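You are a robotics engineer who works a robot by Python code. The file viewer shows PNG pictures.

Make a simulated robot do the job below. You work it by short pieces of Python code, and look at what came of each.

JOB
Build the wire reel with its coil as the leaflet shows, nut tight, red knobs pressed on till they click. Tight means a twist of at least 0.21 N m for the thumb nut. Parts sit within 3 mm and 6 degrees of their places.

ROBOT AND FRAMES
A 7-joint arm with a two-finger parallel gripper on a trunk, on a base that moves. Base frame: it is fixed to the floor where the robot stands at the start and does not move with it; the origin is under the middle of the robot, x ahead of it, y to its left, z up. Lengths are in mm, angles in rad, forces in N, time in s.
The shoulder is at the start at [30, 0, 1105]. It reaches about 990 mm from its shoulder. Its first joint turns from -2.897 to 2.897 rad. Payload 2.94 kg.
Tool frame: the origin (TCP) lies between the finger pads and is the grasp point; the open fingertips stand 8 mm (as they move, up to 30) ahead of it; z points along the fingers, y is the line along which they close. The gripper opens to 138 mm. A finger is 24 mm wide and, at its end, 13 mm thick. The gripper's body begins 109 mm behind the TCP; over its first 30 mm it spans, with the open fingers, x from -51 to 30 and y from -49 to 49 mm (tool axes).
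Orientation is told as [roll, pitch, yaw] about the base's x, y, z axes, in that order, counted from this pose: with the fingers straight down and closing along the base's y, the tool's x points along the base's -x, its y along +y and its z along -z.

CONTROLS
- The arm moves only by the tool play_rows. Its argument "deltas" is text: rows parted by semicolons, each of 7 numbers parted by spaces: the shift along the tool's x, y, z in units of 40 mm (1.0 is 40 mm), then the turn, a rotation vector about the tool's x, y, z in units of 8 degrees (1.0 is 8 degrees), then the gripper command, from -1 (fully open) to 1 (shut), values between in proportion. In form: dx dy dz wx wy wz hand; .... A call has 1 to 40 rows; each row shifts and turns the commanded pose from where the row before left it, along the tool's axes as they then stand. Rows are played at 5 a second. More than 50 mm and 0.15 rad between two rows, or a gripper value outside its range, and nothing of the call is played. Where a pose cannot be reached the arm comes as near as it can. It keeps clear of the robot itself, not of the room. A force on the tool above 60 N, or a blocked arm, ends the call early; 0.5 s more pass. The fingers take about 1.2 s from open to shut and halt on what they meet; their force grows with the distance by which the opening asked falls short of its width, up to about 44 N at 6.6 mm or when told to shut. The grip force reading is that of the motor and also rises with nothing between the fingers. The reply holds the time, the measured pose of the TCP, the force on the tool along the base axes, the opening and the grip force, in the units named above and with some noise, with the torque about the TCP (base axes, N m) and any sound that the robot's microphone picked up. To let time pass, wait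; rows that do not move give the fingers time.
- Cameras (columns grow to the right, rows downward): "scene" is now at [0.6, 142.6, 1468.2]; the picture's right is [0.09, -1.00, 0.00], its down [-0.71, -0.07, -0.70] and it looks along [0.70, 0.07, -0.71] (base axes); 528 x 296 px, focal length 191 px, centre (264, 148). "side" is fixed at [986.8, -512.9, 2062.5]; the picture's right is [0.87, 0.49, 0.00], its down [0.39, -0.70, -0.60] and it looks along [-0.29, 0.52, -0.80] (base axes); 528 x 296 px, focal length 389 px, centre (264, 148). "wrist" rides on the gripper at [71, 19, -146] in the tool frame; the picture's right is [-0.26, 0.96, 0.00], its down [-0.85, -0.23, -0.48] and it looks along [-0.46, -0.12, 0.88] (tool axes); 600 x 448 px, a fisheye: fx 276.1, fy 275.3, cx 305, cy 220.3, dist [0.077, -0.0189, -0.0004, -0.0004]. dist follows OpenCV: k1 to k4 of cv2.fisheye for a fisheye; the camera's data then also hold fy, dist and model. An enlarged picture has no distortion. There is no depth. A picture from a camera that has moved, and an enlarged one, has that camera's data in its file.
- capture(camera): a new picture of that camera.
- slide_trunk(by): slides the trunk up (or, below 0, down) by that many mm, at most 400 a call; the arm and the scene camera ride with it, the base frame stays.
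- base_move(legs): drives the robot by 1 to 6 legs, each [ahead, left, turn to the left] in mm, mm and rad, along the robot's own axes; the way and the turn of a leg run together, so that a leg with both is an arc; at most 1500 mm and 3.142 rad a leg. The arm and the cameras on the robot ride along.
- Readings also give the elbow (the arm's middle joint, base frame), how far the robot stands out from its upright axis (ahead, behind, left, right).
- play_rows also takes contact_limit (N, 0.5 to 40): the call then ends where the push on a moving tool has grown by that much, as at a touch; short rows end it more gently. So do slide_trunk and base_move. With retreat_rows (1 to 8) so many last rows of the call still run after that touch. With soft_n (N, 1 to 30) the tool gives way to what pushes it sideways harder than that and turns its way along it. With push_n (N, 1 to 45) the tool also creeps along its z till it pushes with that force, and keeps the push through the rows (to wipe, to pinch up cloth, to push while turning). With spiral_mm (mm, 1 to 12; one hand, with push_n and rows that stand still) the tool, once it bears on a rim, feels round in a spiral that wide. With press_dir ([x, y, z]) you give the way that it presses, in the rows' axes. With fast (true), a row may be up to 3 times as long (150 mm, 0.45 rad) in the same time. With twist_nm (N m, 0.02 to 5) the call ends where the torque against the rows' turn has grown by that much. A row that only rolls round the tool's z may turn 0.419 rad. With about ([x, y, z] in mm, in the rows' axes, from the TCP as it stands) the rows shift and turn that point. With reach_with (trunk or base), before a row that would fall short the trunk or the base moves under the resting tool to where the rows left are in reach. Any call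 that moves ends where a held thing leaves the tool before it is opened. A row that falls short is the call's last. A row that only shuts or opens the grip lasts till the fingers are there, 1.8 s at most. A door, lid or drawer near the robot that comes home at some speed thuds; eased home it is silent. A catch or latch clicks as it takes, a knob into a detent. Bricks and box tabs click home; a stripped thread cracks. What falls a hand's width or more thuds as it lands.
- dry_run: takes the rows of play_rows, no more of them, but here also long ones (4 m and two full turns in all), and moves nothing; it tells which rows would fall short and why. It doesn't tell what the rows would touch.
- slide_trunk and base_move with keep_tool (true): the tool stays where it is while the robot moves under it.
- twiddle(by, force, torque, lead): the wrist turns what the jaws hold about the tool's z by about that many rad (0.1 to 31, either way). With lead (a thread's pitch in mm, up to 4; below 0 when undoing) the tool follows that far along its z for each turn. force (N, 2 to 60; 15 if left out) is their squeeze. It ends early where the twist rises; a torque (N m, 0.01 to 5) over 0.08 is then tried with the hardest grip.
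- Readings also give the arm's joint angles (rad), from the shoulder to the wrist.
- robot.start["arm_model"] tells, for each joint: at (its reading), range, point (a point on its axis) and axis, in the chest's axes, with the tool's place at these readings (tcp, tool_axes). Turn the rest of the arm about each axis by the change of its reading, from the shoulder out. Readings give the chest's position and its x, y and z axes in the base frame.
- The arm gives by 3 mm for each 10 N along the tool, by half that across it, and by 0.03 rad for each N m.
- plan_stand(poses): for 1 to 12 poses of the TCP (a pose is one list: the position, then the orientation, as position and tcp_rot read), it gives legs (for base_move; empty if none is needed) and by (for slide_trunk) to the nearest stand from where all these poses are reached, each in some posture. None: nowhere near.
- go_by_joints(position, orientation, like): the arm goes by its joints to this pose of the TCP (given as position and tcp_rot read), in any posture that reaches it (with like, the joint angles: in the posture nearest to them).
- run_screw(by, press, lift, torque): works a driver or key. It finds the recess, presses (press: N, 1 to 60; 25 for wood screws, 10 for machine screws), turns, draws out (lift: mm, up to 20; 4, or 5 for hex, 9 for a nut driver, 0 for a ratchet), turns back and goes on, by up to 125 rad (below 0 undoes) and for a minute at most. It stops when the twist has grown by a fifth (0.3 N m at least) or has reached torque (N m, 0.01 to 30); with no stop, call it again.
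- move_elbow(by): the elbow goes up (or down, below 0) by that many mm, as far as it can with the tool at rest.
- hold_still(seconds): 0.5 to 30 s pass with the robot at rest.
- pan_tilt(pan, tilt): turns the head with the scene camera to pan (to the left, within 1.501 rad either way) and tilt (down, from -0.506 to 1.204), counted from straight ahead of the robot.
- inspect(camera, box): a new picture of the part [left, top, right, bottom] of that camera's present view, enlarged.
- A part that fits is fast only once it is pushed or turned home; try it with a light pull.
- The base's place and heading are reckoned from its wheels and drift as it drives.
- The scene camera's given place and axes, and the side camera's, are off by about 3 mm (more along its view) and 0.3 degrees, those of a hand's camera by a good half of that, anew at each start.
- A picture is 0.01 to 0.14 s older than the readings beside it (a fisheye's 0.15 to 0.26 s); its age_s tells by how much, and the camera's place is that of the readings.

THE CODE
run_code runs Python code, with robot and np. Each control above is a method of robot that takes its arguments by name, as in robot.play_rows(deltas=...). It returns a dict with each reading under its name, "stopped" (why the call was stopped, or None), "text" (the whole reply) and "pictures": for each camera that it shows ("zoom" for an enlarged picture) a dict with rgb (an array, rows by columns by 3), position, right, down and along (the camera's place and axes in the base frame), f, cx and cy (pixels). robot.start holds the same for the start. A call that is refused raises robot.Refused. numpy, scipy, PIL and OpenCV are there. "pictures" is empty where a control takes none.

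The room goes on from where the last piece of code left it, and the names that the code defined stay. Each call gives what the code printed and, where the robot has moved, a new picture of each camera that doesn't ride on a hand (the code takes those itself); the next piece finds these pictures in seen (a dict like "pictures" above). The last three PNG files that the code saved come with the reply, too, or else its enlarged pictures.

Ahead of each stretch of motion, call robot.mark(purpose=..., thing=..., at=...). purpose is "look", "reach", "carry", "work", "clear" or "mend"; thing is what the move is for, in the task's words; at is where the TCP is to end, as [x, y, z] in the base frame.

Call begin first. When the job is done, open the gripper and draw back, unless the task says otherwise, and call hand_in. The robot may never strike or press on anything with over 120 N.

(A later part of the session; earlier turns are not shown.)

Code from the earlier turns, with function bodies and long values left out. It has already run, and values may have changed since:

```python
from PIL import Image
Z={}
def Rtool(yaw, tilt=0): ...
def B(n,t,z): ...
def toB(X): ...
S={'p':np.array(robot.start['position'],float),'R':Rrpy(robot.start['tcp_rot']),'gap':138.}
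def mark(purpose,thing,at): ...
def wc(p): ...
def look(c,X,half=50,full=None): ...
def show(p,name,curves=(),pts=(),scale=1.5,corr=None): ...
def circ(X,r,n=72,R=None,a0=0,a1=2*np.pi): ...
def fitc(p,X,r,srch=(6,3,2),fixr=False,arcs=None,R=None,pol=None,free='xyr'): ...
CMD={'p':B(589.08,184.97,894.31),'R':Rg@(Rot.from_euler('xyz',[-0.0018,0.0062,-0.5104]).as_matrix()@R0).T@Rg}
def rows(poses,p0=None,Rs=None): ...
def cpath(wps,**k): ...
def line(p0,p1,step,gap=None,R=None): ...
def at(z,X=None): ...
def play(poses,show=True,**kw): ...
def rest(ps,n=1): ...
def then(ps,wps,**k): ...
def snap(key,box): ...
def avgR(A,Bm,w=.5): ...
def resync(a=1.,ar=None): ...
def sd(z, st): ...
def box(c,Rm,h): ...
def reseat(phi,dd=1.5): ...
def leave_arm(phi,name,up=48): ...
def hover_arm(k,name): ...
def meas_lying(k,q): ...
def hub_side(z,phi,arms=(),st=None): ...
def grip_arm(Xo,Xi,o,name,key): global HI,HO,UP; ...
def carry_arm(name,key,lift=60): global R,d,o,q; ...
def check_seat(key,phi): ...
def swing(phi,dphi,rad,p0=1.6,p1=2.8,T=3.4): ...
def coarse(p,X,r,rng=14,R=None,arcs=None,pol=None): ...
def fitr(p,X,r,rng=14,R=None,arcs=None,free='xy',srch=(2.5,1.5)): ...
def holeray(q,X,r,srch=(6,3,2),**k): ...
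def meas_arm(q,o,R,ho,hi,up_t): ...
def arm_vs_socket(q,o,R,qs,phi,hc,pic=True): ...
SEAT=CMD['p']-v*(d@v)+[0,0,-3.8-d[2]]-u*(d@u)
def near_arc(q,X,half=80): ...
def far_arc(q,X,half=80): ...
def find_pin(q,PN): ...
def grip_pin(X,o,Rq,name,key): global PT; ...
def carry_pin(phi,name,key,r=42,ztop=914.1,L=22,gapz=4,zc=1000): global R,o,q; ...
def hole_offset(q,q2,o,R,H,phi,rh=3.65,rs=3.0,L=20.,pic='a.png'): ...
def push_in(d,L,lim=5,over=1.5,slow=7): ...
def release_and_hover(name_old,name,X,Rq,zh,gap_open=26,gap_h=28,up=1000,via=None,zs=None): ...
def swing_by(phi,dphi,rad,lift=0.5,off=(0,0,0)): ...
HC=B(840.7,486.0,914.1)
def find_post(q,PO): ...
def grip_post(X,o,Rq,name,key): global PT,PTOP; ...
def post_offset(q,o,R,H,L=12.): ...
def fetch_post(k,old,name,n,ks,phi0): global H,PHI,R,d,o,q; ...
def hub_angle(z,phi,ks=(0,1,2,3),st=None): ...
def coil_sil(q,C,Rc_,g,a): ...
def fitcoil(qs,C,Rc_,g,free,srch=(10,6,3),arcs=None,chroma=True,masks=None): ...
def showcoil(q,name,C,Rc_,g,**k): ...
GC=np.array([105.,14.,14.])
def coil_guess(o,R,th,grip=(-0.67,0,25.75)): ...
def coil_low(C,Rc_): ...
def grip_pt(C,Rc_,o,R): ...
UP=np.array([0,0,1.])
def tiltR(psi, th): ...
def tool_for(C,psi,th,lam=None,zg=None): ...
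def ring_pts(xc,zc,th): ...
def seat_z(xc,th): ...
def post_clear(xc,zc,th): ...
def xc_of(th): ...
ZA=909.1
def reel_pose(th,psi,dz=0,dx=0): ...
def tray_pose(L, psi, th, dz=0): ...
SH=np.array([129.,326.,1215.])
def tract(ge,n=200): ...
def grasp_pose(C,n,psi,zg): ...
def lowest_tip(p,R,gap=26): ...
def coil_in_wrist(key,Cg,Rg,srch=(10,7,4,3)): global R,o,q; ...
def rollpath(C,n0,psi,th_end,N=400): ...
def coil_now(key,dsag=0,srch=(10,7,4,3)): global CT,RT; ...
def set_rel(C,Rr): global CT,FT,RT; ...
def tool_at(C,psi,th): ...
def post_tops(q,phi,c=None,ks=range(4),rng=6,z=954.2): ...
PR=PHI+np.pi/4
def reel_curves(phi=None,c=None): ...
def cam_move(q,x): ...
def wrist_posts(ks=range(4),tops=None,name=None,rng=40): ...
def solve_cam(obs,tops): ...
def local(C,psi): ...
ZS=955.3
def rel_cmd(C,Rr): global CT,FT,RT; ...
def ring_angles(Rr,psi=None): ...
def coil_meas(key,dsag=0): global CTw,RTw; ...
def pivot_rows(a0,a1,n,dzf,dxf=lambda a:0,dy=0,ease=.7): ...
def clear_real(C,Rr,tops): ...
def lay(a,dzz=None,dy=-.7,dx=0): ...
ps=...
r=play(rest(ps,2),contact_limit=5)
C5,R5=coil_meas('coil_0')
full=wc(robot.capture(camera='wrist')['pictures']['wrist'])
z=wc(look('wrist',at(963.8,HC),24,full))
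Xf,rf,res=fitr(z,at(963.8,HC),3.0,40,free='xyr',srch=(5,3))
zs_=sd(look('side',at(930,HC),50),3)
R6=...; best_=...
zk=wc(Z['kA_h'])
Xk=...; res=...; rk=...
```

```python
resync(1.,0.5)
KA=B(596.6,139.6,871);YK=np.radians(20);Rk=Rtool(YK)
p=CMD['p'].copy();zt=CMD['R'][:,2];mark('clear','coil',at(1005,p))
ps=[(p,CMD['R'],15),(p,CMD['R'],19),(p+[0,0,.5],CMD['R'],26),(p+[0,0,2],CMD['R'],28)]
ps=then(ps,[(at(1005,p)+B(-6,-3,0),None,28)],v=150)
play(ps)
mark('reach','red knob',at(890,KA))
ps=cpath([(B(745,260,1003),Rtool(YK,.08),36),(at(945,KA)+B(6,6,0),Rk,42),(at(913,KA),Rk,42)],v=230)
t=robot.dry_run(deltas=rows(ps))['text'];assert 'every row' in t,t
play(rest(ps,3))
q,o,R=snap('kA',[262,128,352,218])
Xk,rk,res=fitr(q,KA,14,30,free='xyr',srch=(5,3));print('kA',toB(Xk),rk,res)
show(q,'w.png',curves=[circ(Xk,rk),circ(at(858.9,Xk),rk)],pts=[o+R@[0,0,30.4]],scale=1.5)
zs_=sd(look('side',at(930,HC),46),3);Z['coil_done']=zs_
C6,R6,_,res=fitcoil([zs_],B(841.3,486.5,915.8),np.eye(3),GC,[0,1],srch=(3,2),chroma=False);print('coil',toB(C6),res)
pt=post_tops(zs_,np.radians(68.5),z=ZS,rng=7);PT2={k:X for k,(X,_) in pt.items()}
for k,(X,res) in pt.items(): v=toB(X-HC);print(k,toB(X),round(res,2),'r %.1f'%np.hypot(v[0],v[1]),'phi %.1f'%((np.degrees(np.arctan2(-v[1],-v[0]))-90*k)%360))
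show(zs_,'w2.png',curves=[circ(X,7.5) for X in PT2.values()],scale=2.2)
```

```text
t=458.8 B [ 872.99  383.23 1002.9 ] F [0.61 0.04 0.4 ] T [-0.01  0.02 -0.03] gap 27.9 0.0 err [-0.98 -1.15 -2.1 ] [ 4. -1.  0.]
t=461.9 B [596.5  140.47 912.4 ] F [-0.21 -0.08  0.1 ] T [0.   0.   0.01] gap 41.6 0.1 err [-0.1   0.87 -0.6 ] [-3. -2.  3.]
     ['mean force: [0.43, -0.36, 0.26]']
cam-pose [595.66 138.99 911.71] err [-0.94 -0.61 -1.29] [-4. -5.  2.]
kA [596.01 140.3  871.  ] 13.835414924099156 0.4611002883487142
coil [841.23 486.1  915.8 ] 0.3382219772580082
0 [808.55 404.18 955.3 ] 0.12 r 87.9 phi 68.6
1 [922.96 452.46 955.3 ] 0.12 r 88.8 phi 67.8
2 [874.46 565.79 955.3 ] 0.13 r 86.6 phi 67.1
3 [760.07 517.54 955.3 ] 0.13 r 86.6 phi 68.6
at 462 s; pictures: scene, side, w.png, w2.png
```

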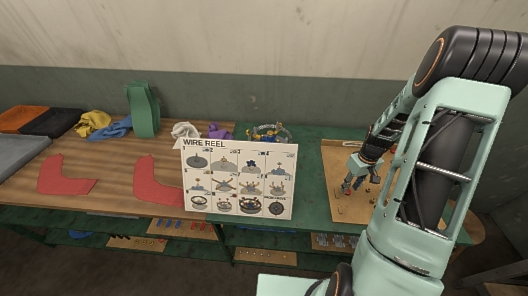

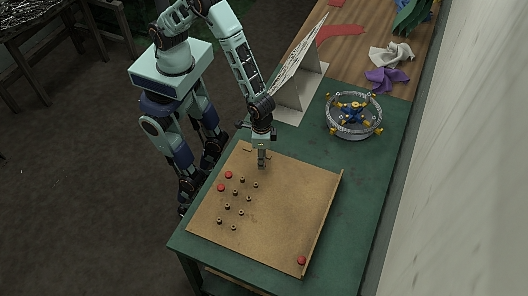

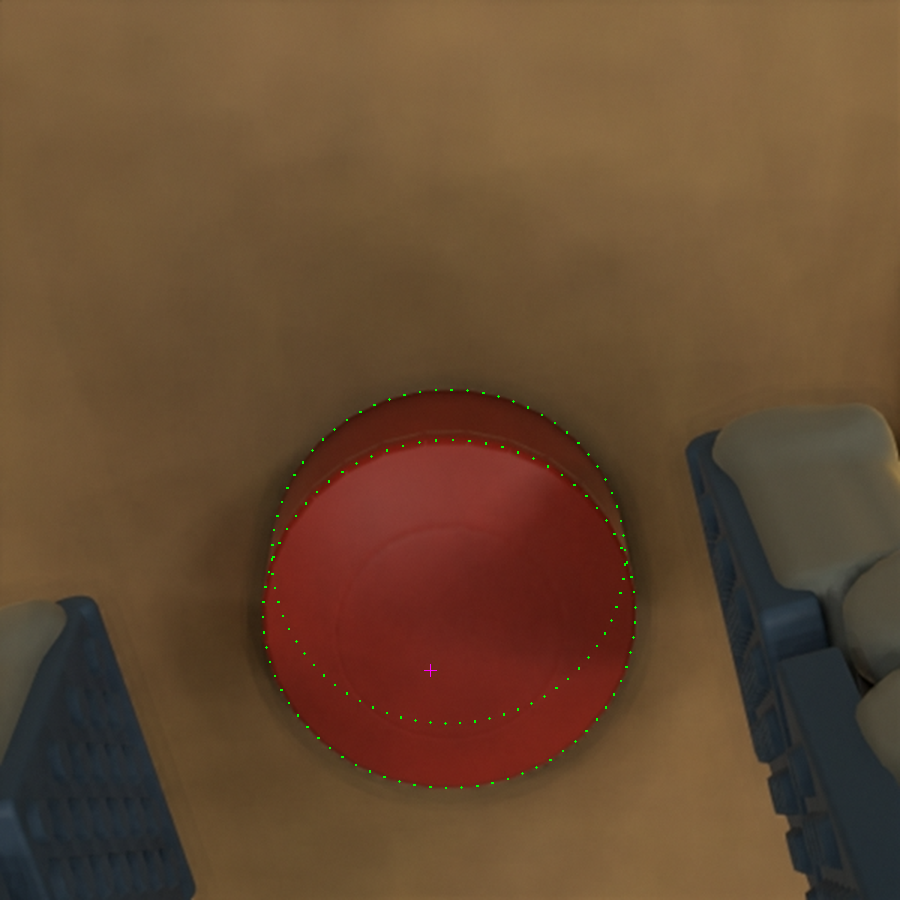

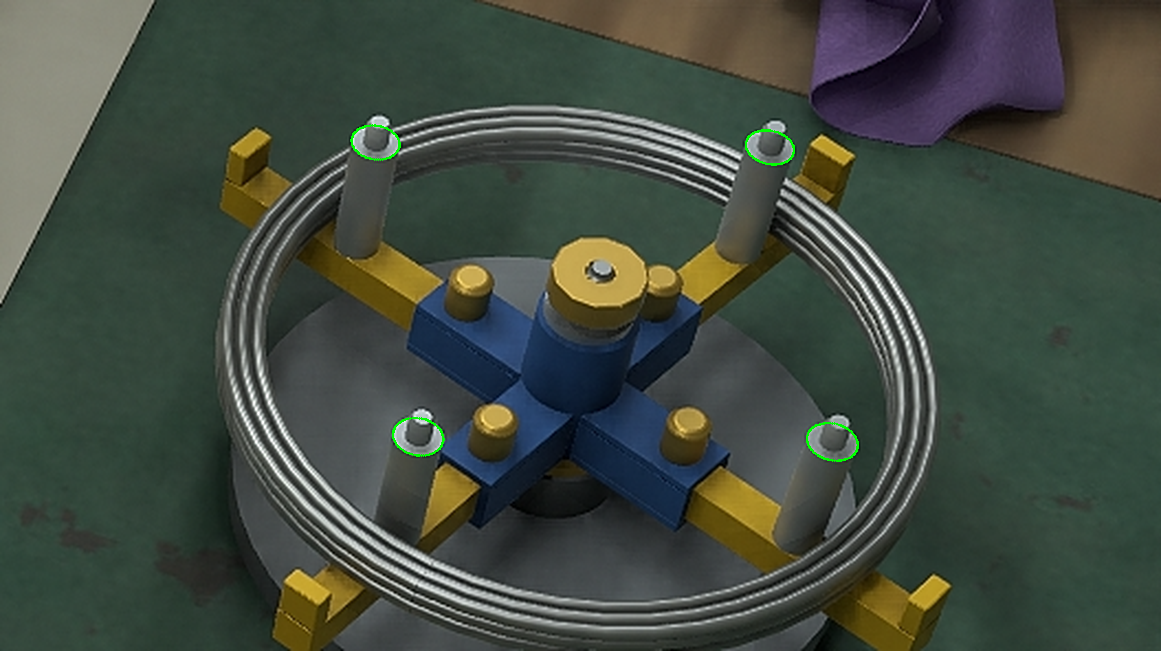

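```python
def grab_knob(Xk,tilt=0.):
    # tip's lowest corner 0.8 mm over the tray; pads centred on the knob's mid height
    zt=CMD['R'][:,2];hb=Xk[2]-12;tipc=hb+.8+12*np.sin(tilt)
    mid=at(hb+7.5,Xk);s=(mid[2]-tipc)/-zt[2];goal=mid+zt*s-zt*30.4
    d=goal-o;p=CMD['p'].copy();tgt=p+d*[1,1,1];mark('reach','red knob',tgt);print('d',toB(d))
    ps=cpath([(tgt+(p-tgt)*.0+UP*13,None,40),(tgt+UP*3,None,37)],v=60)+line(tgt+UP*3,tgt,1.5,gap=36)
    r=play(ps,contact_limit=6,show=False)
    if r['stopped']: print(r['stopped'])
    r=play([(CMD['p'],CMD['R'],g) for g in (32,29,25,18,18,18)]);return r
def knob_fit(q,X,Rr=np.eye(3),rng=25):
    Xk,rk,res=fitr(q,X,13.85,rng,R=Rr,free='xyr',srch=(5,3));return Xk,rk,res
grab_knob(Xk)
q,o,R=snap('kA_g',[262,135,352,225])
Xg,rk,res=knob_fit(q,at(o[2]-19.2,Xk));KT=R.T@(Xg-o);print('knob top in tool',KT,rk,res)
show(q,'w.png',curves=[circ(Xg,rk),circ(Xg-12*UP,14)],scale=1.5)
```

```text
d [  0.34   1.31 -21.51]
t=465.0 B [595.74 140.85 890.5 ] F [-0.5   0.05  0.2 ] T [-0.01  0.   -0.02] gap 27.6 40.8 err [-1.21 -0.06 -0.99] [-2.  0.  1.]
     ['mean force: [-0.18, 0.0, -0.02]']
cam-pose [596.74 140.68 892.05] err [-0.2  -0.23  0.55] [-4. -4. -1.]
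knob top in tool [-0.61  0.02 19.2 ] 13.709856279636366 0.47400921647376854
at 465 s; pictures: scene, side, w.png
```

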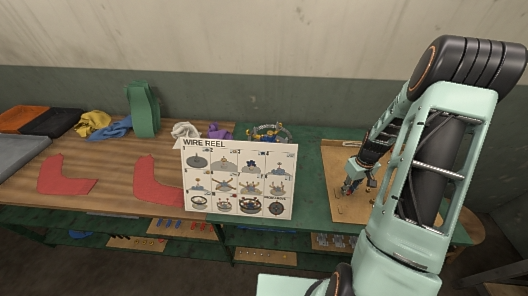

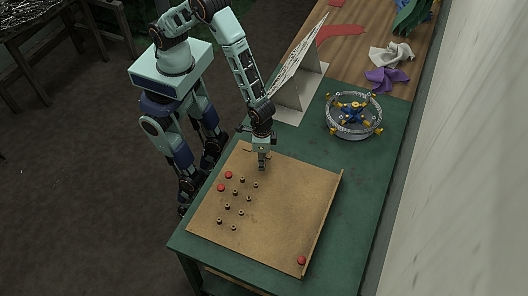

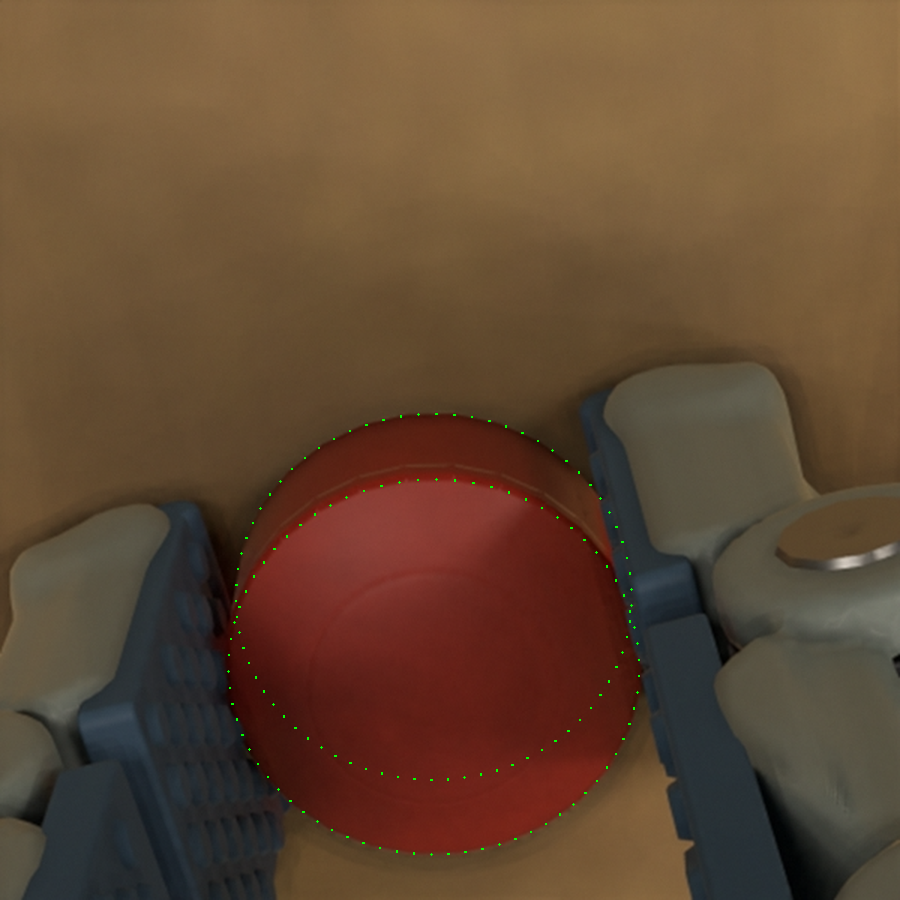

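```python
def knob_frame(Rcmd_at_grip): return Rcmd_at_grip.T   # knob axes in the tool frame
KR=CMD['R'].T.copy();KB=np.array([-.55,0,19.2])+KR@[0,0,-12.]
def carry_knob(P,Rt,h=28,off=10,via=(745,280),zc=1008):
    back=-(Rt[:,0]*[1,1,0]);back/=np.linalg.norm(back)
    seat=at(ZS,P)-Rt@KB;hov=seat+UP*(9.2+h)+back*off;p=CMD['p'].copy()
    mark('carry','red knob',seat)
    ps=cpath([(p+UP*45,None,None),(B(via[0],via[1],zc),avgR(CMD['R'],Rt,.7),None),(hov+UP*8+B(2,-40,0),Rt,None),(hov,Rt,None)],v=220,acc=400,blend=30)
    t=robot.dry_run(deltas=rows(ps))['text'];assert 'every row' in t,t
    print(len(ps),'lowest over reel',min([(a+b@KB)[2] for a,b,_ in ps if np.linalg.norm((a-HC)[:2])<160]))
    return play(rest(ps,3))
def see_stud(P,key,box=[255,105,365,215]):
    global q,o,R
    q,o,R=snap(key,box)
    Xs,rs,res=fitr(q,at(ZS,P),7.5,45,free='xy',srch=(5,3));Xs2,rs2,res2=fitc(q,Xs,7.5,srch=(3,2),free='xyr')
    Xt,rt,res3=fitr(q,at(ZS+9.2,Xs),2.9,10,free='xyr',srch=(3,2))
    Rk_=R@KR;Xg,rk,res4=knob_fit(q,o+R@(KB+KR@[0,0,12.]),Rk_,8)
    print('shoulder',toB(Xs),'r %.2f res %.2f'%(rs2,res2),'stud top',toB(Xt),'r %.2f res %.2f'%(rt,res3),'| knob top in tool',R.T@(Xg-o),'r %.2f res %.2f'%(rk,res4))
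    show(q,'w.png',curves=[circ(Xs,7.5),circ(Xt,rt,36),circ(Xg,rk,R=Rk_),circ(Xg-12*Rk_[:,2],14,R=Rk_)],scale=1.6)
    return Xs,Xt,Xg-12*Rk_[:,2]
r=carry_knob(PT2[3],Rk)
Xs,Xt,Xb=see_stud(PT2[3],'kA_p')
zs_=sd(look('side',at(975,PT2[3]),30),3);show(zs_,'w2.png',curves=[circ(PT2[3],7.5),circ(Xb,14),circ(Xb+12*UP,14)],scale=2)
```

```text
15 lowest over reel 988.0196441450457
t=468.7 B [ 767.98  522.33 1023.9 ] F [-0.1   0.01  1.1 ] T [ 0.01  0.01 -0.03] gap 27.6 41.1 err [-0.97  1.55  0.2 ] [4. 1. 2.]
     ['mean force: [0.11, -0.16, -0.25]']
cam-pose [ 768.04  522.04 1023.67] err [-0.91  1.26 -0.03] [ 3. -1. -0.]
shoulder [759.84 519.07 955.3 ] r 7.48 res 0.07 stud top [759.57 519.12 964.5 ] r 2.79 res 0.06 | knob top in tool [-0.76 -0.12 19.2 ] r 13.84 res 0.59
at 469 s; pictures: scene, side, w.png, w2.png
```

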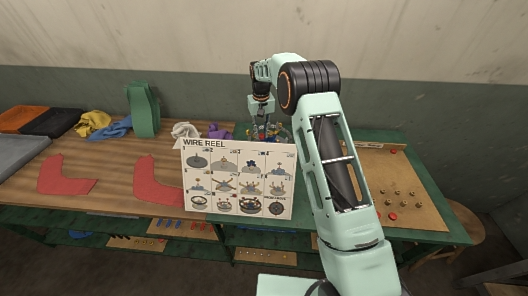

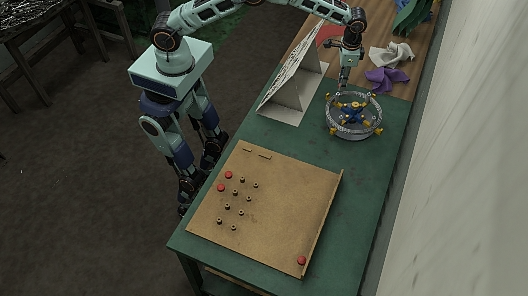

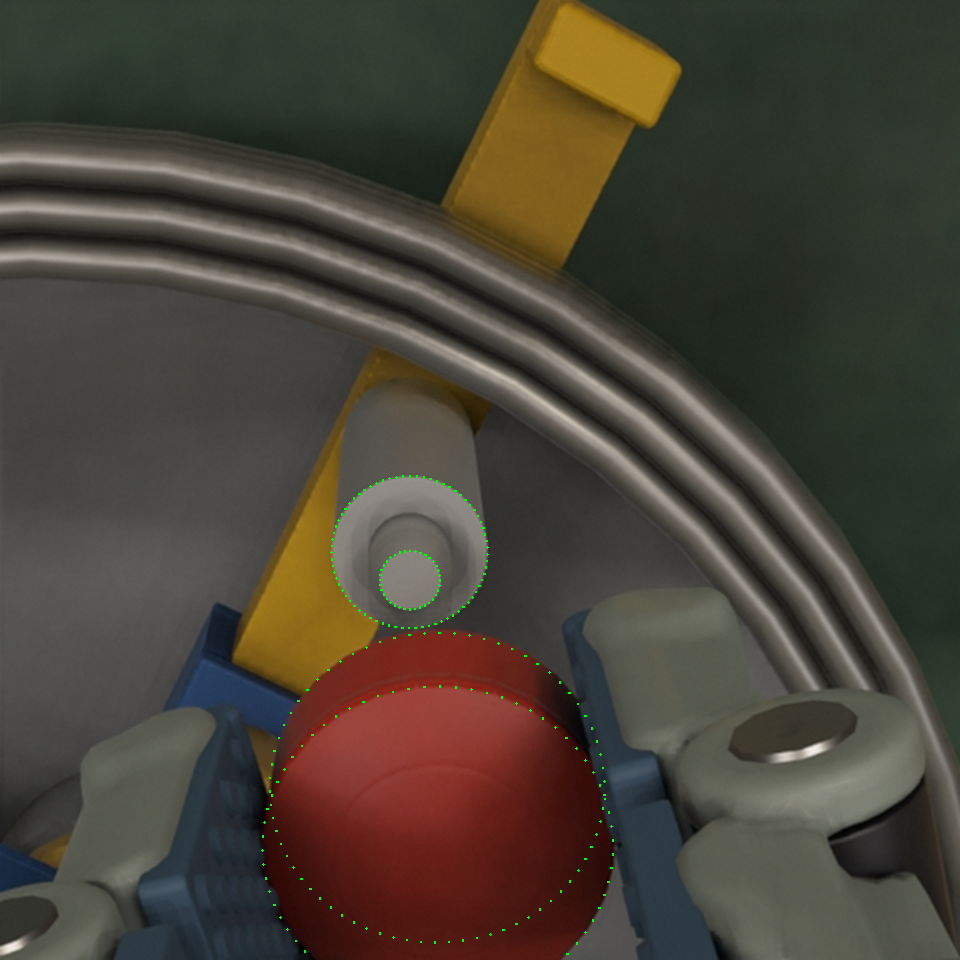

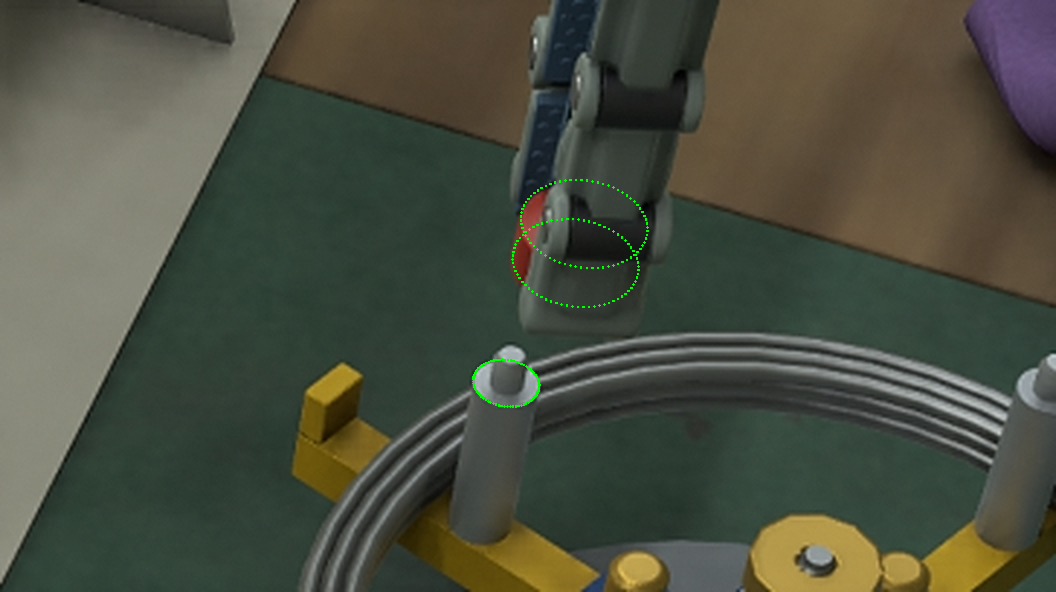

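```python
def onto_stud(Xt,Xb,lim=5):
    global SEAT
    d=Xt-Xb;p=CMD['p'].copy();top=p+d;SEAT=top-UP*9.2;print('d',toB(d))
    ps=cpath([(top+UP*12,None,None),(top+UP*2.5,None,None)],v=70)
    play(ps,show=False)
    r=play(line(top+UP*2.5,SEAT,1.3),contact_limit=lim)
    print('left to seat %.2f'%(CMD['p'][2]-SEAT[2]));return r
mark('work','red knob',CMD['p']+Xt-Xb-UP*9.2)
r=onto_stud(Xt,Xb)
q,o,R=snap('kA_q',[255,105,365,215]);show(q,'w.png',curves=[circ(at(ZA,Xs),7.5),circ(o+R@KB,14)],scale=1.4)
zs_=sd(look('side',at(960,PT2[3]),30),3);show(zs_,'w2.png',scale=2)
```

```text
d [ -9.25  -3.14 -27.97]
t=471.9 B [759.04 517.4  987.2 ] F [-0.1   0.01  2.1 ] T [-0.01  0.    0.01] gap 27.6 41.1 err [-0.66 -0.22  0.67] [4. 1. 2.]
left to seat 0.00
cam-pose [758.29 516.78 986.89] err [-1.41 -0.85  0.36] [-0.  2. -1.]
at 472 s; pictures: scene, side, w.png, w2.png
```

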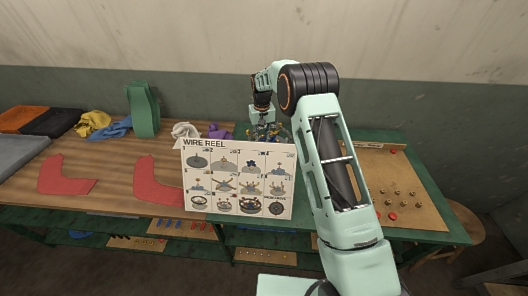

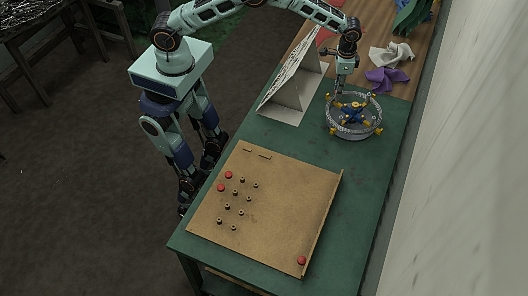

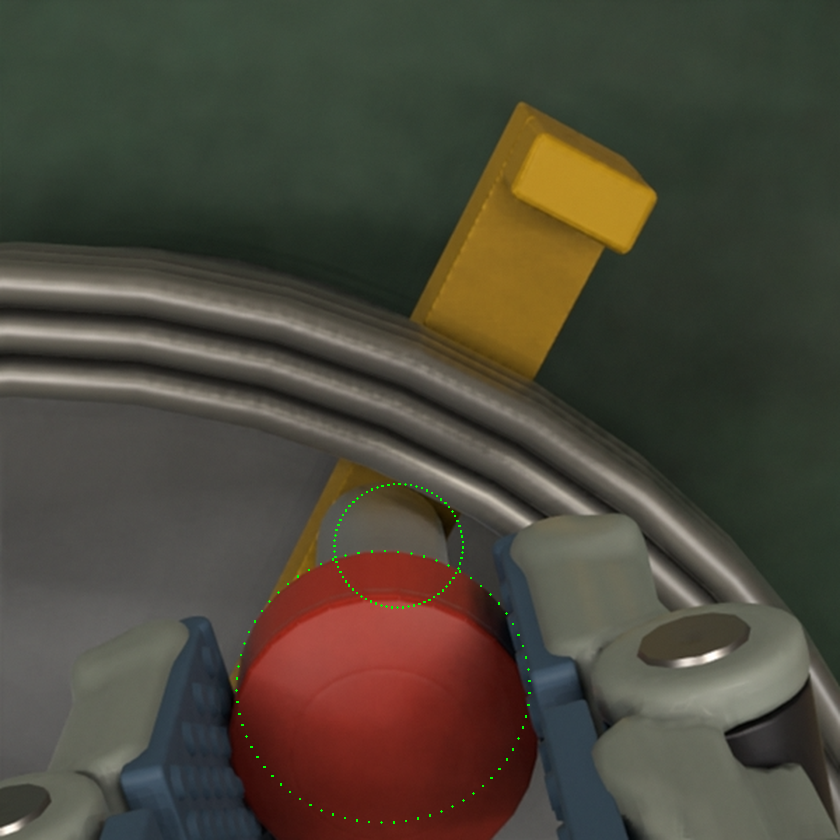

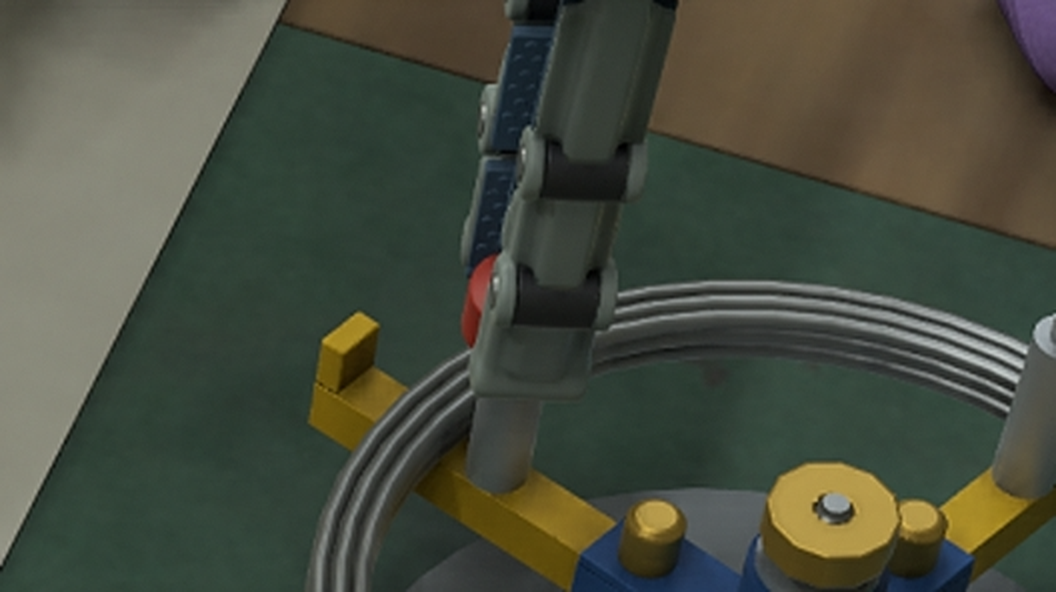

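```python
p=CMD['p'].copy();PSEAT=p.copy()
r=play(line(p,p-UP*9,1.),contact_limit=18);print(r['text'])
```

```text
t=473.9 B [759.62 517.24 984.1 ] F [-0.4   1.05 14.2 ] T [ 0.02 -0.08  0.02] gap 27.6 41.3 err [-0.07 -0.38  6.57] [  8. -10.   2.]
     ['heard: snap']
clock: 473.9
position: [703.6, 591.2, 984.1]
tcp_rot: [0.004, -0.012, 0.452]
contact_force: [-0.5, 1.0, 14.2]
torque: [0.03, -0.08, 0.02]
finger_gap: 27.6
grasp_force: 41.3
joint angles: [-0.309, 0.939, 0.049, 1.154, -0.042, 1.044, 0.005]
elbow: [415.3, 449.2, 1400.0]
joints allow a turn about the tool's z of: [3.491, -3.491]
trunk travel left (down, up): [-435.0, 19.0]
robot x, y, heading: [99.5, 324.9, 0.1]
stands out: [679.0, 283.0, 283.0, 283.0]
chest position: [98.7, 321.5, 1213.6]
chest axes: [[0.9952, 0.0975, 0.0016], [-0.0975, 0.9952, 0.0004], [-0.0015, -0.0005, 1.0]]
head pan, tilt: [0.093, 0.794]
heard: snap
at 474 s; pictures: scene, side
```

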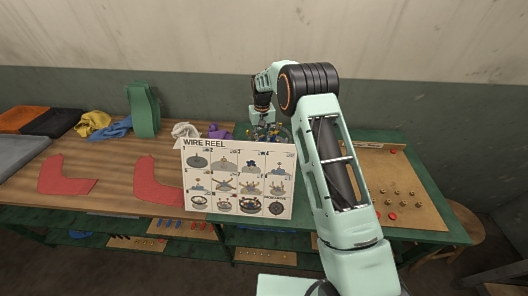

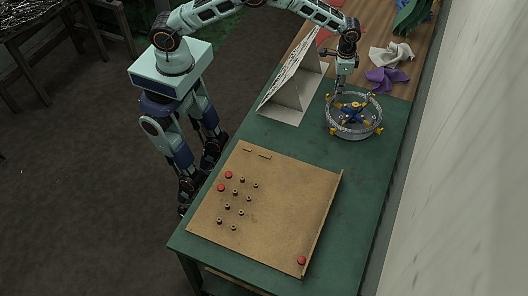

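```python
p=CMD['p'].copy();pn=at(985.3,p)
za=sd(look('side',at(925,PT2[3]),16),3)
play(line(p,pn,3),show=False)
r=play(rest(line(pn,pn+UP*3.5,1.2),2),contact_limit=4)
zb=sd(look('side',at(925,PT2[3]),16),3)
def pair(zs,name,scale=1.3):
    ims=[show(z,None,scale=scale) for z in zs];im=Image.new('RGB',(sum(i.width for i in ims),ims[0].height));x=0
    for i in ims: im.paste(i,(x,0));x+=i.width
    im.save(name)
pair([za,zb],'w2.png')
q,o,R=snap('kA_r',[275,140,345,210]);show(q,'w.png',scale=1.2)
```

```text
t=475.9 B [758.89 516.92 985.9 ] F [ 0.65 -0.57 -1.3 ] T [-0.06 -0.05  0.02] gap 27.6 40.4 err [-0.81 -0.71 -2.9 ] [ 2. -2.  1.]
     ['mean force: [1.02, -0.27, -0.97]']
cam-pose [760.27 516.19 987.55] err [ 0.57 -1.44 -1.25] [-1. -2. -1.]
at 476 s; pictures: scene, side, w2.png, w.png
```

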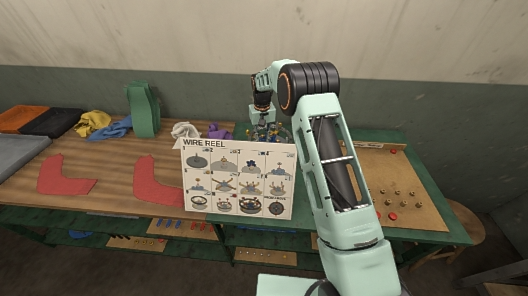

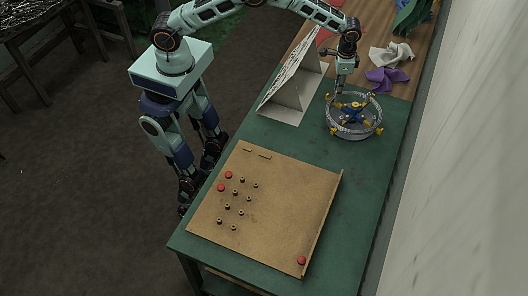

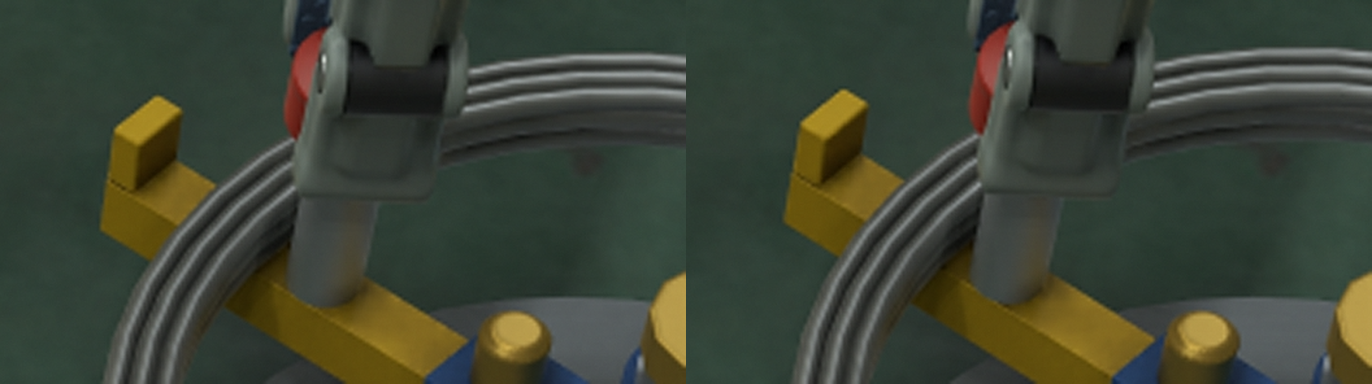

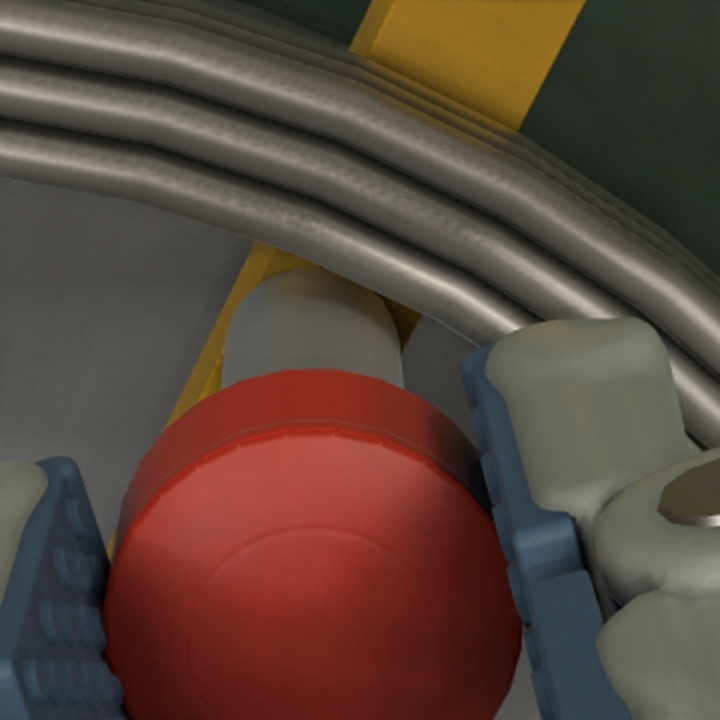

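```python
def leave_and_hover(X,Rq_,down=2.5,up=1018,via=(735,270),hov=24):
    p=CMD['p'].copy();mark('clear','red knob',at(up,p));R_=CMD['R']
    p1=p-UP*down
    ps=[(p1,R_,18),(p1,R_,28),(p1,R_,34),(p1+UP*1,R_,40)]
    ps=then(ps,[(at(up,p)-R_[:,2]*[1,1,0]*20,None,42)],v=150);play(ps,show=False)
    zt=Rq_[:,2];tl=np.arccos(-zt[2]);tipc=858.9+.8+12*np.sin(tl);mid=at(866.4,X);goal=mid+zt*((mid[2]-tipc)/-zt[2])-zt*30.4
    mark('reach','red knob',goal);h=goal+UP*hov
    ps=cpath([(B(via[0],via[1],up-8),avgR(R_,Rq_,.4),42),(h+UP*35+B(8,8,0),Rq_,42),(h,Rq_,42)],v=240)
    t=robot.dry_run(deltas=rows(ps))['text'];assert 'every row' in t,t
    return play(rest(ps,3))
TK=np.radians(20);Rk1=Rtool(np.radians(10),TK)
KBp=B(502,50,871)
for P,yw in[(PT2[1],10),(PT2[2],20)]:
    Rt=Rtool(np.radians(yw),TK);tcp=at(ZS+50,P)-Rt[:,2]*[1,1,0]*28;print(toB(tcp),np.linalg.norm(tcp-Rt[:,2]*272-SH))
r=leave_and_hover(KBp,Rk1)
q,o,R=snap('kB',[255,135,355,235])
Xk,rk,res=knob_fit(q,KBp,rng=45);print('kB',toB(Xk),rk,res)
show(q,'w.png',curves=[circ(Xk,rk),circ(at(858.9,Xk),14)],pts=[o+R@[0,0,30.4]],scale=1.5)
def survey(phi=68.5,name='w2.png',ks=range(4)):
    global PT2,zs_
    zs_=sd(look('side',at(930,HC),46),3)
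    C6,R6,_,res=fitcoil([zs_],B(841.3,486.3,915.8),np.eye(3),GC,[0,1],srch=(3,2),chroma=False);print('coil',toB(C6),res)
    pt=post_tops(zs_,np.radians(phi),z=ZS,rng=14,ks=ks);PT2={k:X for k,(X,_) in pt.items()}
    for k,(X,res) in pt.items(): v=toB(X-HC);print(k,toB(X),round(res,2),'r %.1f'%np.hypot(v[0],v[1]),'phi %.1f'%((np.degrees(np.arctan2(-v[1],-v[0]))-90*k)%360))
    show(zs_,name,curves=[circ(X,7.5) for X in PT2.values()],scale=2.2)
survey(69.5,ks=[0,1,2])
```

```text
[ 913.53  450.79 1005.3 ] 673.6776107823772
[ 865.46  562.51 1005.3 ] 656.2789453207374
t=482.2 B [492.27  47.21 915.2 ] F [0.01 0.1  1.1 ] T [-0.01  0.03 -0.02] gap 40.6 0.1 err [-0.42 -1.15 -1.17] [0. 4. 4.]
     ['mean force: [-0.29, 0.0, -0.18]']
cam-pose [492.61  48.28 914.76] err [-0.08 -0.08 -1.62] [-3.  3.  4.]
kB [502.71  50.92 871.  ] 13.812535110543244 0.54301708719543
coil [841.29 486.19 915.8 ] 0.3976045434442984
0 [809.83 403.87 955.3 ] 0.13 r 87.7 phi 69.4
1 [923.63 453.66 955.3 ] 0.18 r 89.0 phi 68.7
2 [873.59 566.43 955.3 ] 0.12 r 86.9 phi 67.8
at 482 s; pictures: scene, side, w.png, w2.png
```

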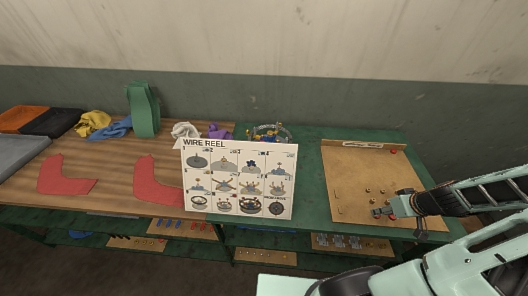

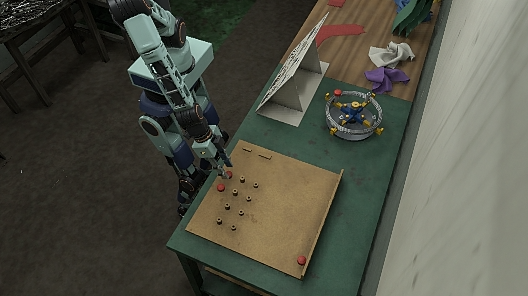

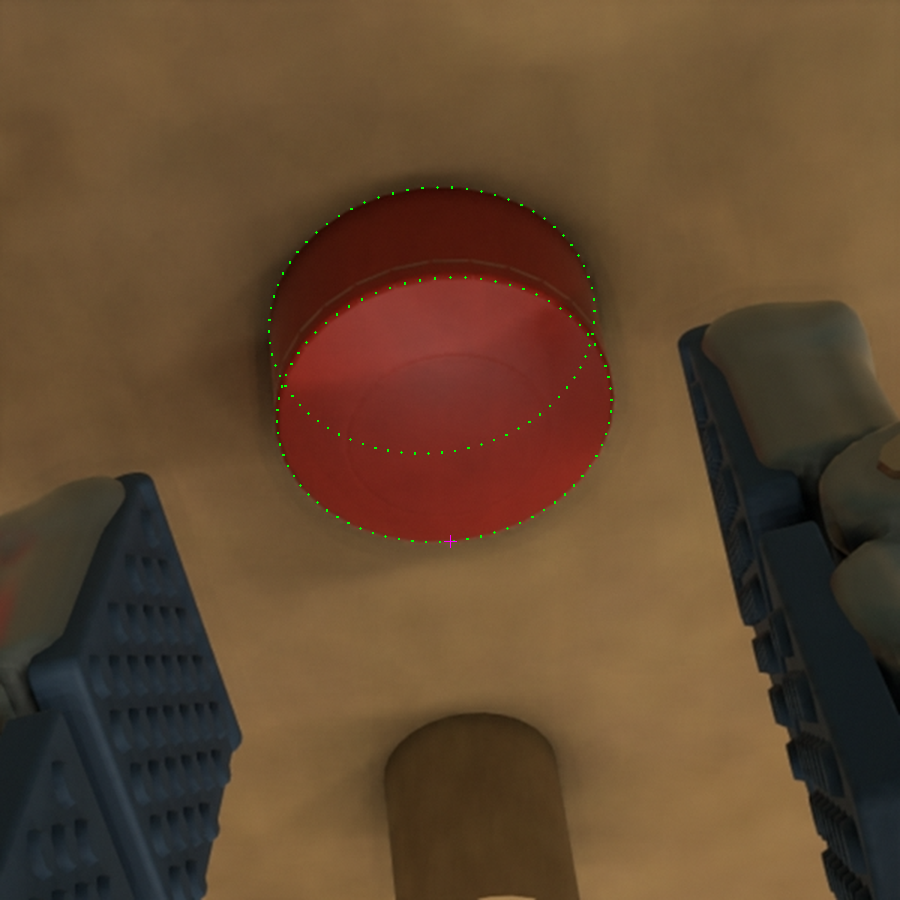

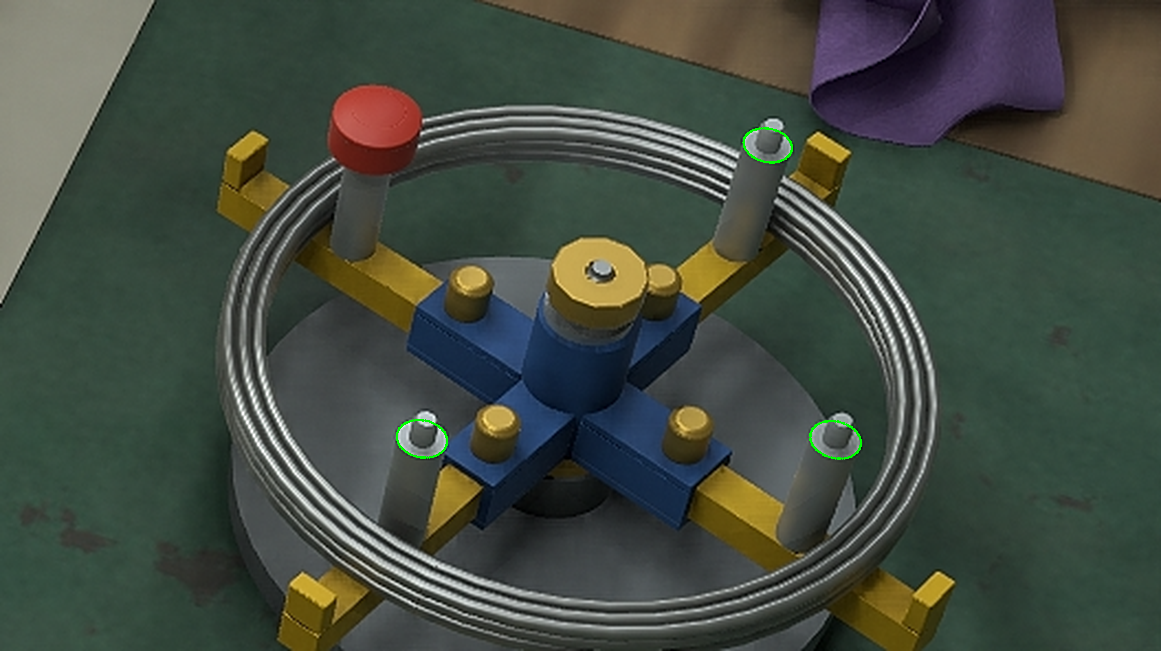

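```python
r=grab_knob(Xk,TK)
q,o,R=snap('kB_g',[258,140,353,235])
Xg,rk,res=knob_fit(q,at(871+(o[2]-(o[2]+S['p'][2])/2),Xk),rng=15);KR=R.T@np.eye(3);KR=avgR(R,CMD['R'],.5).T
KT=R.T@(Xg-o);print('knob top in tool',KT,rk,res)
Xg2,_,res=fitc(q,Xg,13.84,srch=(3,2),free='xyz');print('by size',R.T@(Xg2-o),res)
KB=KT+KR@[0,0,-12.]
show(q,'w2.png',curves=[circ(Xg,rk),circ(Xg-12*UP,14)],scale=1.3)
assert r['grasp_force']>30
r=carry_knob(PT2[1],Rk1,h=17,off=1,via=(750,250),zc=1008)
Xs,Xt,Xb=see_stud(PT2[1],'kB_p',box=[250,120,365,235])
zs_=sd(look('side',at(970,PT2[1]),24),3);show(zs_,'w3.png',curves=[circ(Xs,7.5),circ(Xb,14),circ(Xb+12*UP,14)],scale=2)
```

```text
d [  0.79   1.01 -22.28]
t=485.6 B [493.49  51.3  891.6 ] F [-0.55 -0.45 -0.2 ] T [-0.04  0.03  0.03] gap 27.4 39.7 err [ 0.01  1.94 -2.49] [ 2.  5. -5.]
     ['mean force: [0.05, -0.05, -0.07]']
cam-pose [492.88  49.05 892.75] err [-0.6  -0.32 -1.33] [-0.  4. -5.]
knob top in tool [-1.64  0.03 23.09] 13.717168247395094 0.420599457770084
by size [-2.17 -0.14 24.35] 0.3224408093057997
18 lowest over reel 981.4999999999995
t=489.9 B [ 914.72  450.87 1014.2 ] F [0.05 0.5  0.3 ] T [-0.02 -0.06  0.01] gap 27.4 39.9 err [-0.58 -1.3  -0.44] [ 2. -2.  3.]
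     ['mean force: [0.18, 0.21, 0.3]']
cam-pose [ 915.2   450.21 1014.89] err [-0.11 -1.95  0.25] [-0. -2.  1.]
shoulder [924.36 453.88 955.3 ] r 7.44 res 0.21 stud top [924.58 453.77 964.5 ] r 2.93 res 0.31 | knob top in tool [-1.52  0.01 23.05] r 13.73 res 0.47
at 490 s; pictures: scene, side, w2.png, w.png, w3.png
```

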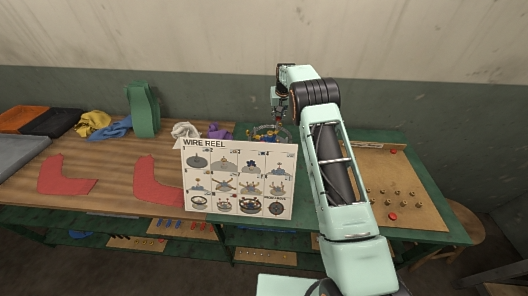

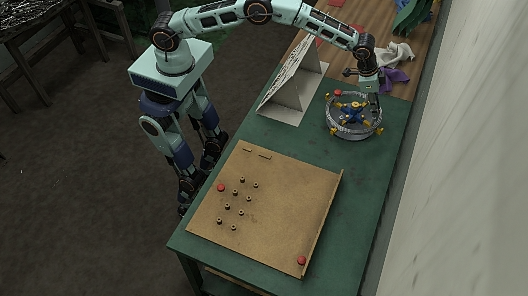

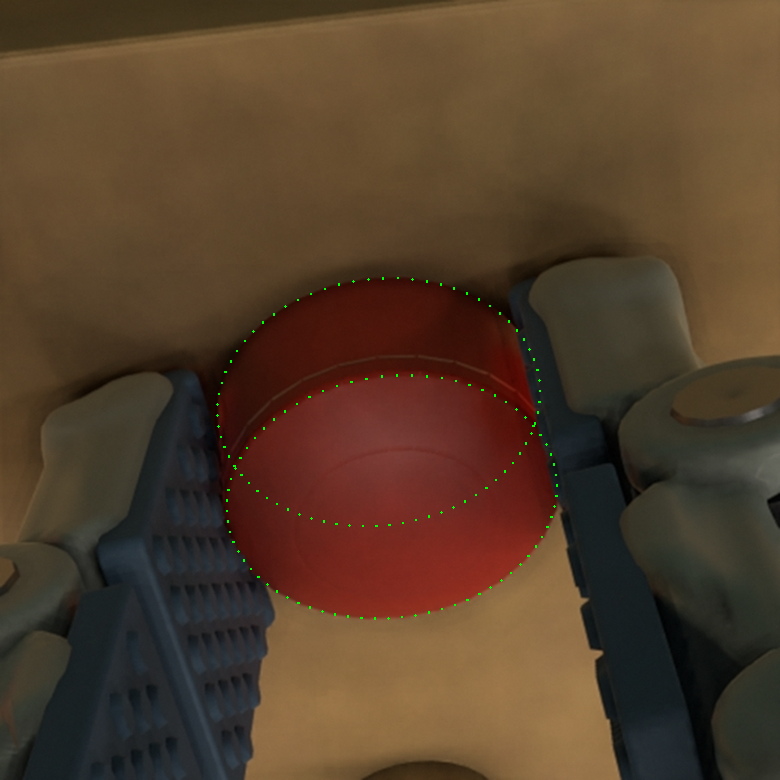

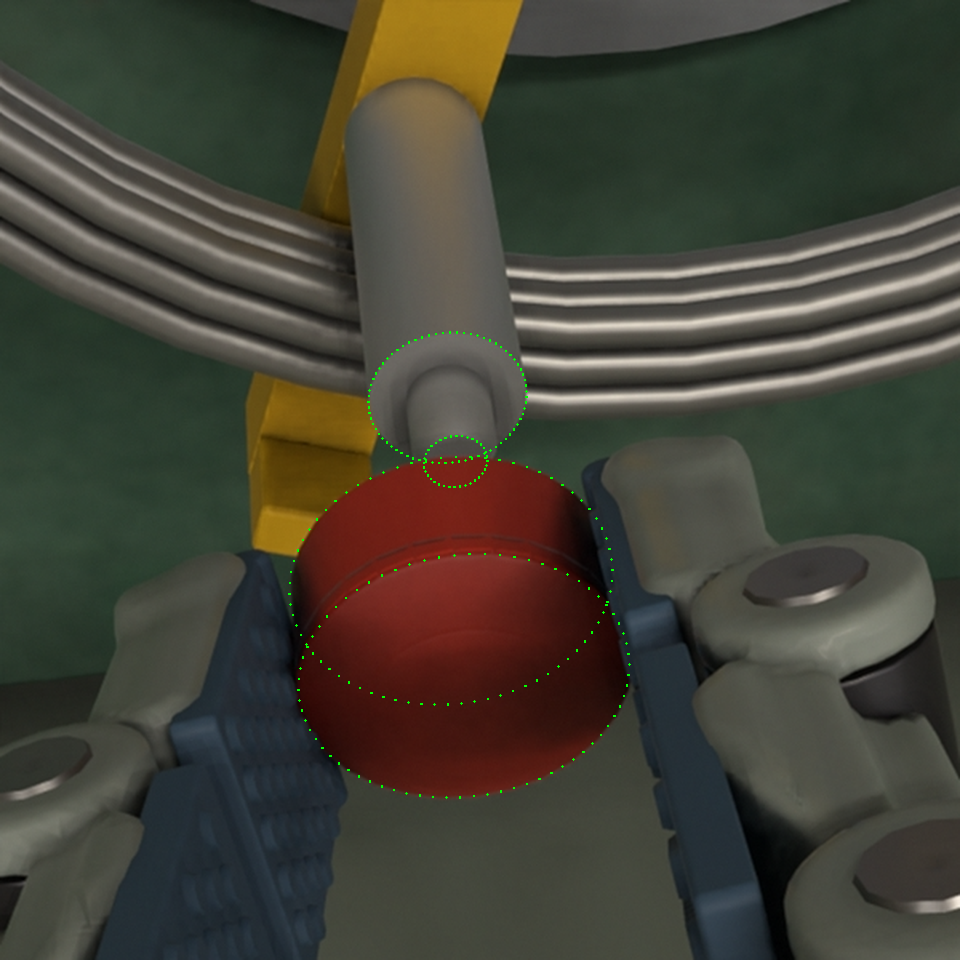

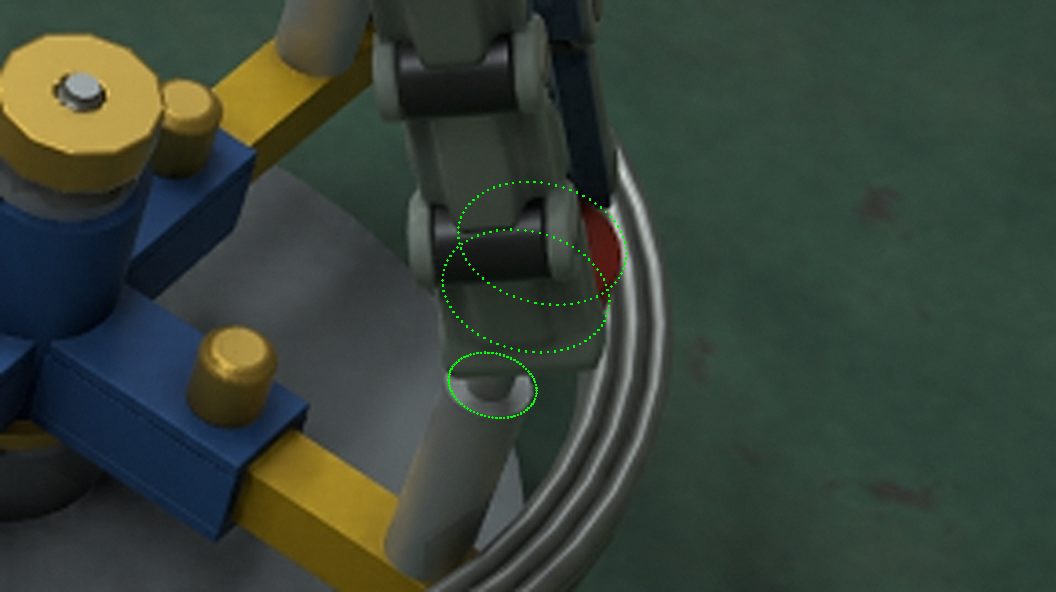

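```python
def press_and_pull():
    p=CMD['p'].copy();z0=S['p'][2]
    r=play(line(p,p-UP*9,1.1),contact_limit=18);heard='heard: snap' in r['text'] or 'click' in r['text']
    print('sank %.1f'%(z0-S['p'][2]),'snap' if heard else 'NO SNAP')
    if not heard: return False
    p2=CMD['p'].copy();pn=at(S['p'][2]+1.5,p2);zp_=S['p'][2]
    play(line(p2,pn,3),show=False)
    r=play(rest(line(pn,pn+UP*3.5,1.2),2),contact_limit=4);print('rose %.1f'%(S['p'][2]-zp_));return True
Xa=at(Xt[2],Xs)+B(.4,0,0)
mark('work','red knob',CMD['p']+Xa-Xb-UP*9.2)
r=onto_stud(Xa,Xb)
left=CMD['p'][2]-SEAT[2]
if 'heard: snap' in r['text']: print('snapped already')
if left<2.5: ok=press_and_pull()
q,o,R=snap('kB_r',[255,125,365,235]);show(q,'w.png',curves=[circ(o+R@KB,14,R=R@KR)],scale=1.3)
zs_=sd(look('side',at(950,PT2[1]),24),3);show(zs_,'w3.png',scale=2)
```

```text
d [  0.3    2.02 -17.27]
t=493.1 B [914.02 452.85 989.3 ] F [ 0.13 -0.72  2.9 ] T [-0.03 -0.01 -0.01] gap 27.4 39.2 err [-1.58 -1.34  1.13] [ 1. -4.  3.]
     ['heard: snap']
left to seat 0.00
snapped already
t=495.1 B [915.78 453.37 986.2 ] F [-0.54 -1.35 11.3 ] T [-0.02  0.02 -0.01] gap 27.4 40.0 err [ 0.18 -0.82  7.03] [  4. -10.   4.]
sank 3.1 NO SNAP
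cam-pose [916.29 453.58 988.03] err [ 0.69 -0.61  8.86] [  0. -10.   4.]
at 495 s; pictures: scene, side, w.png, w3.png
```

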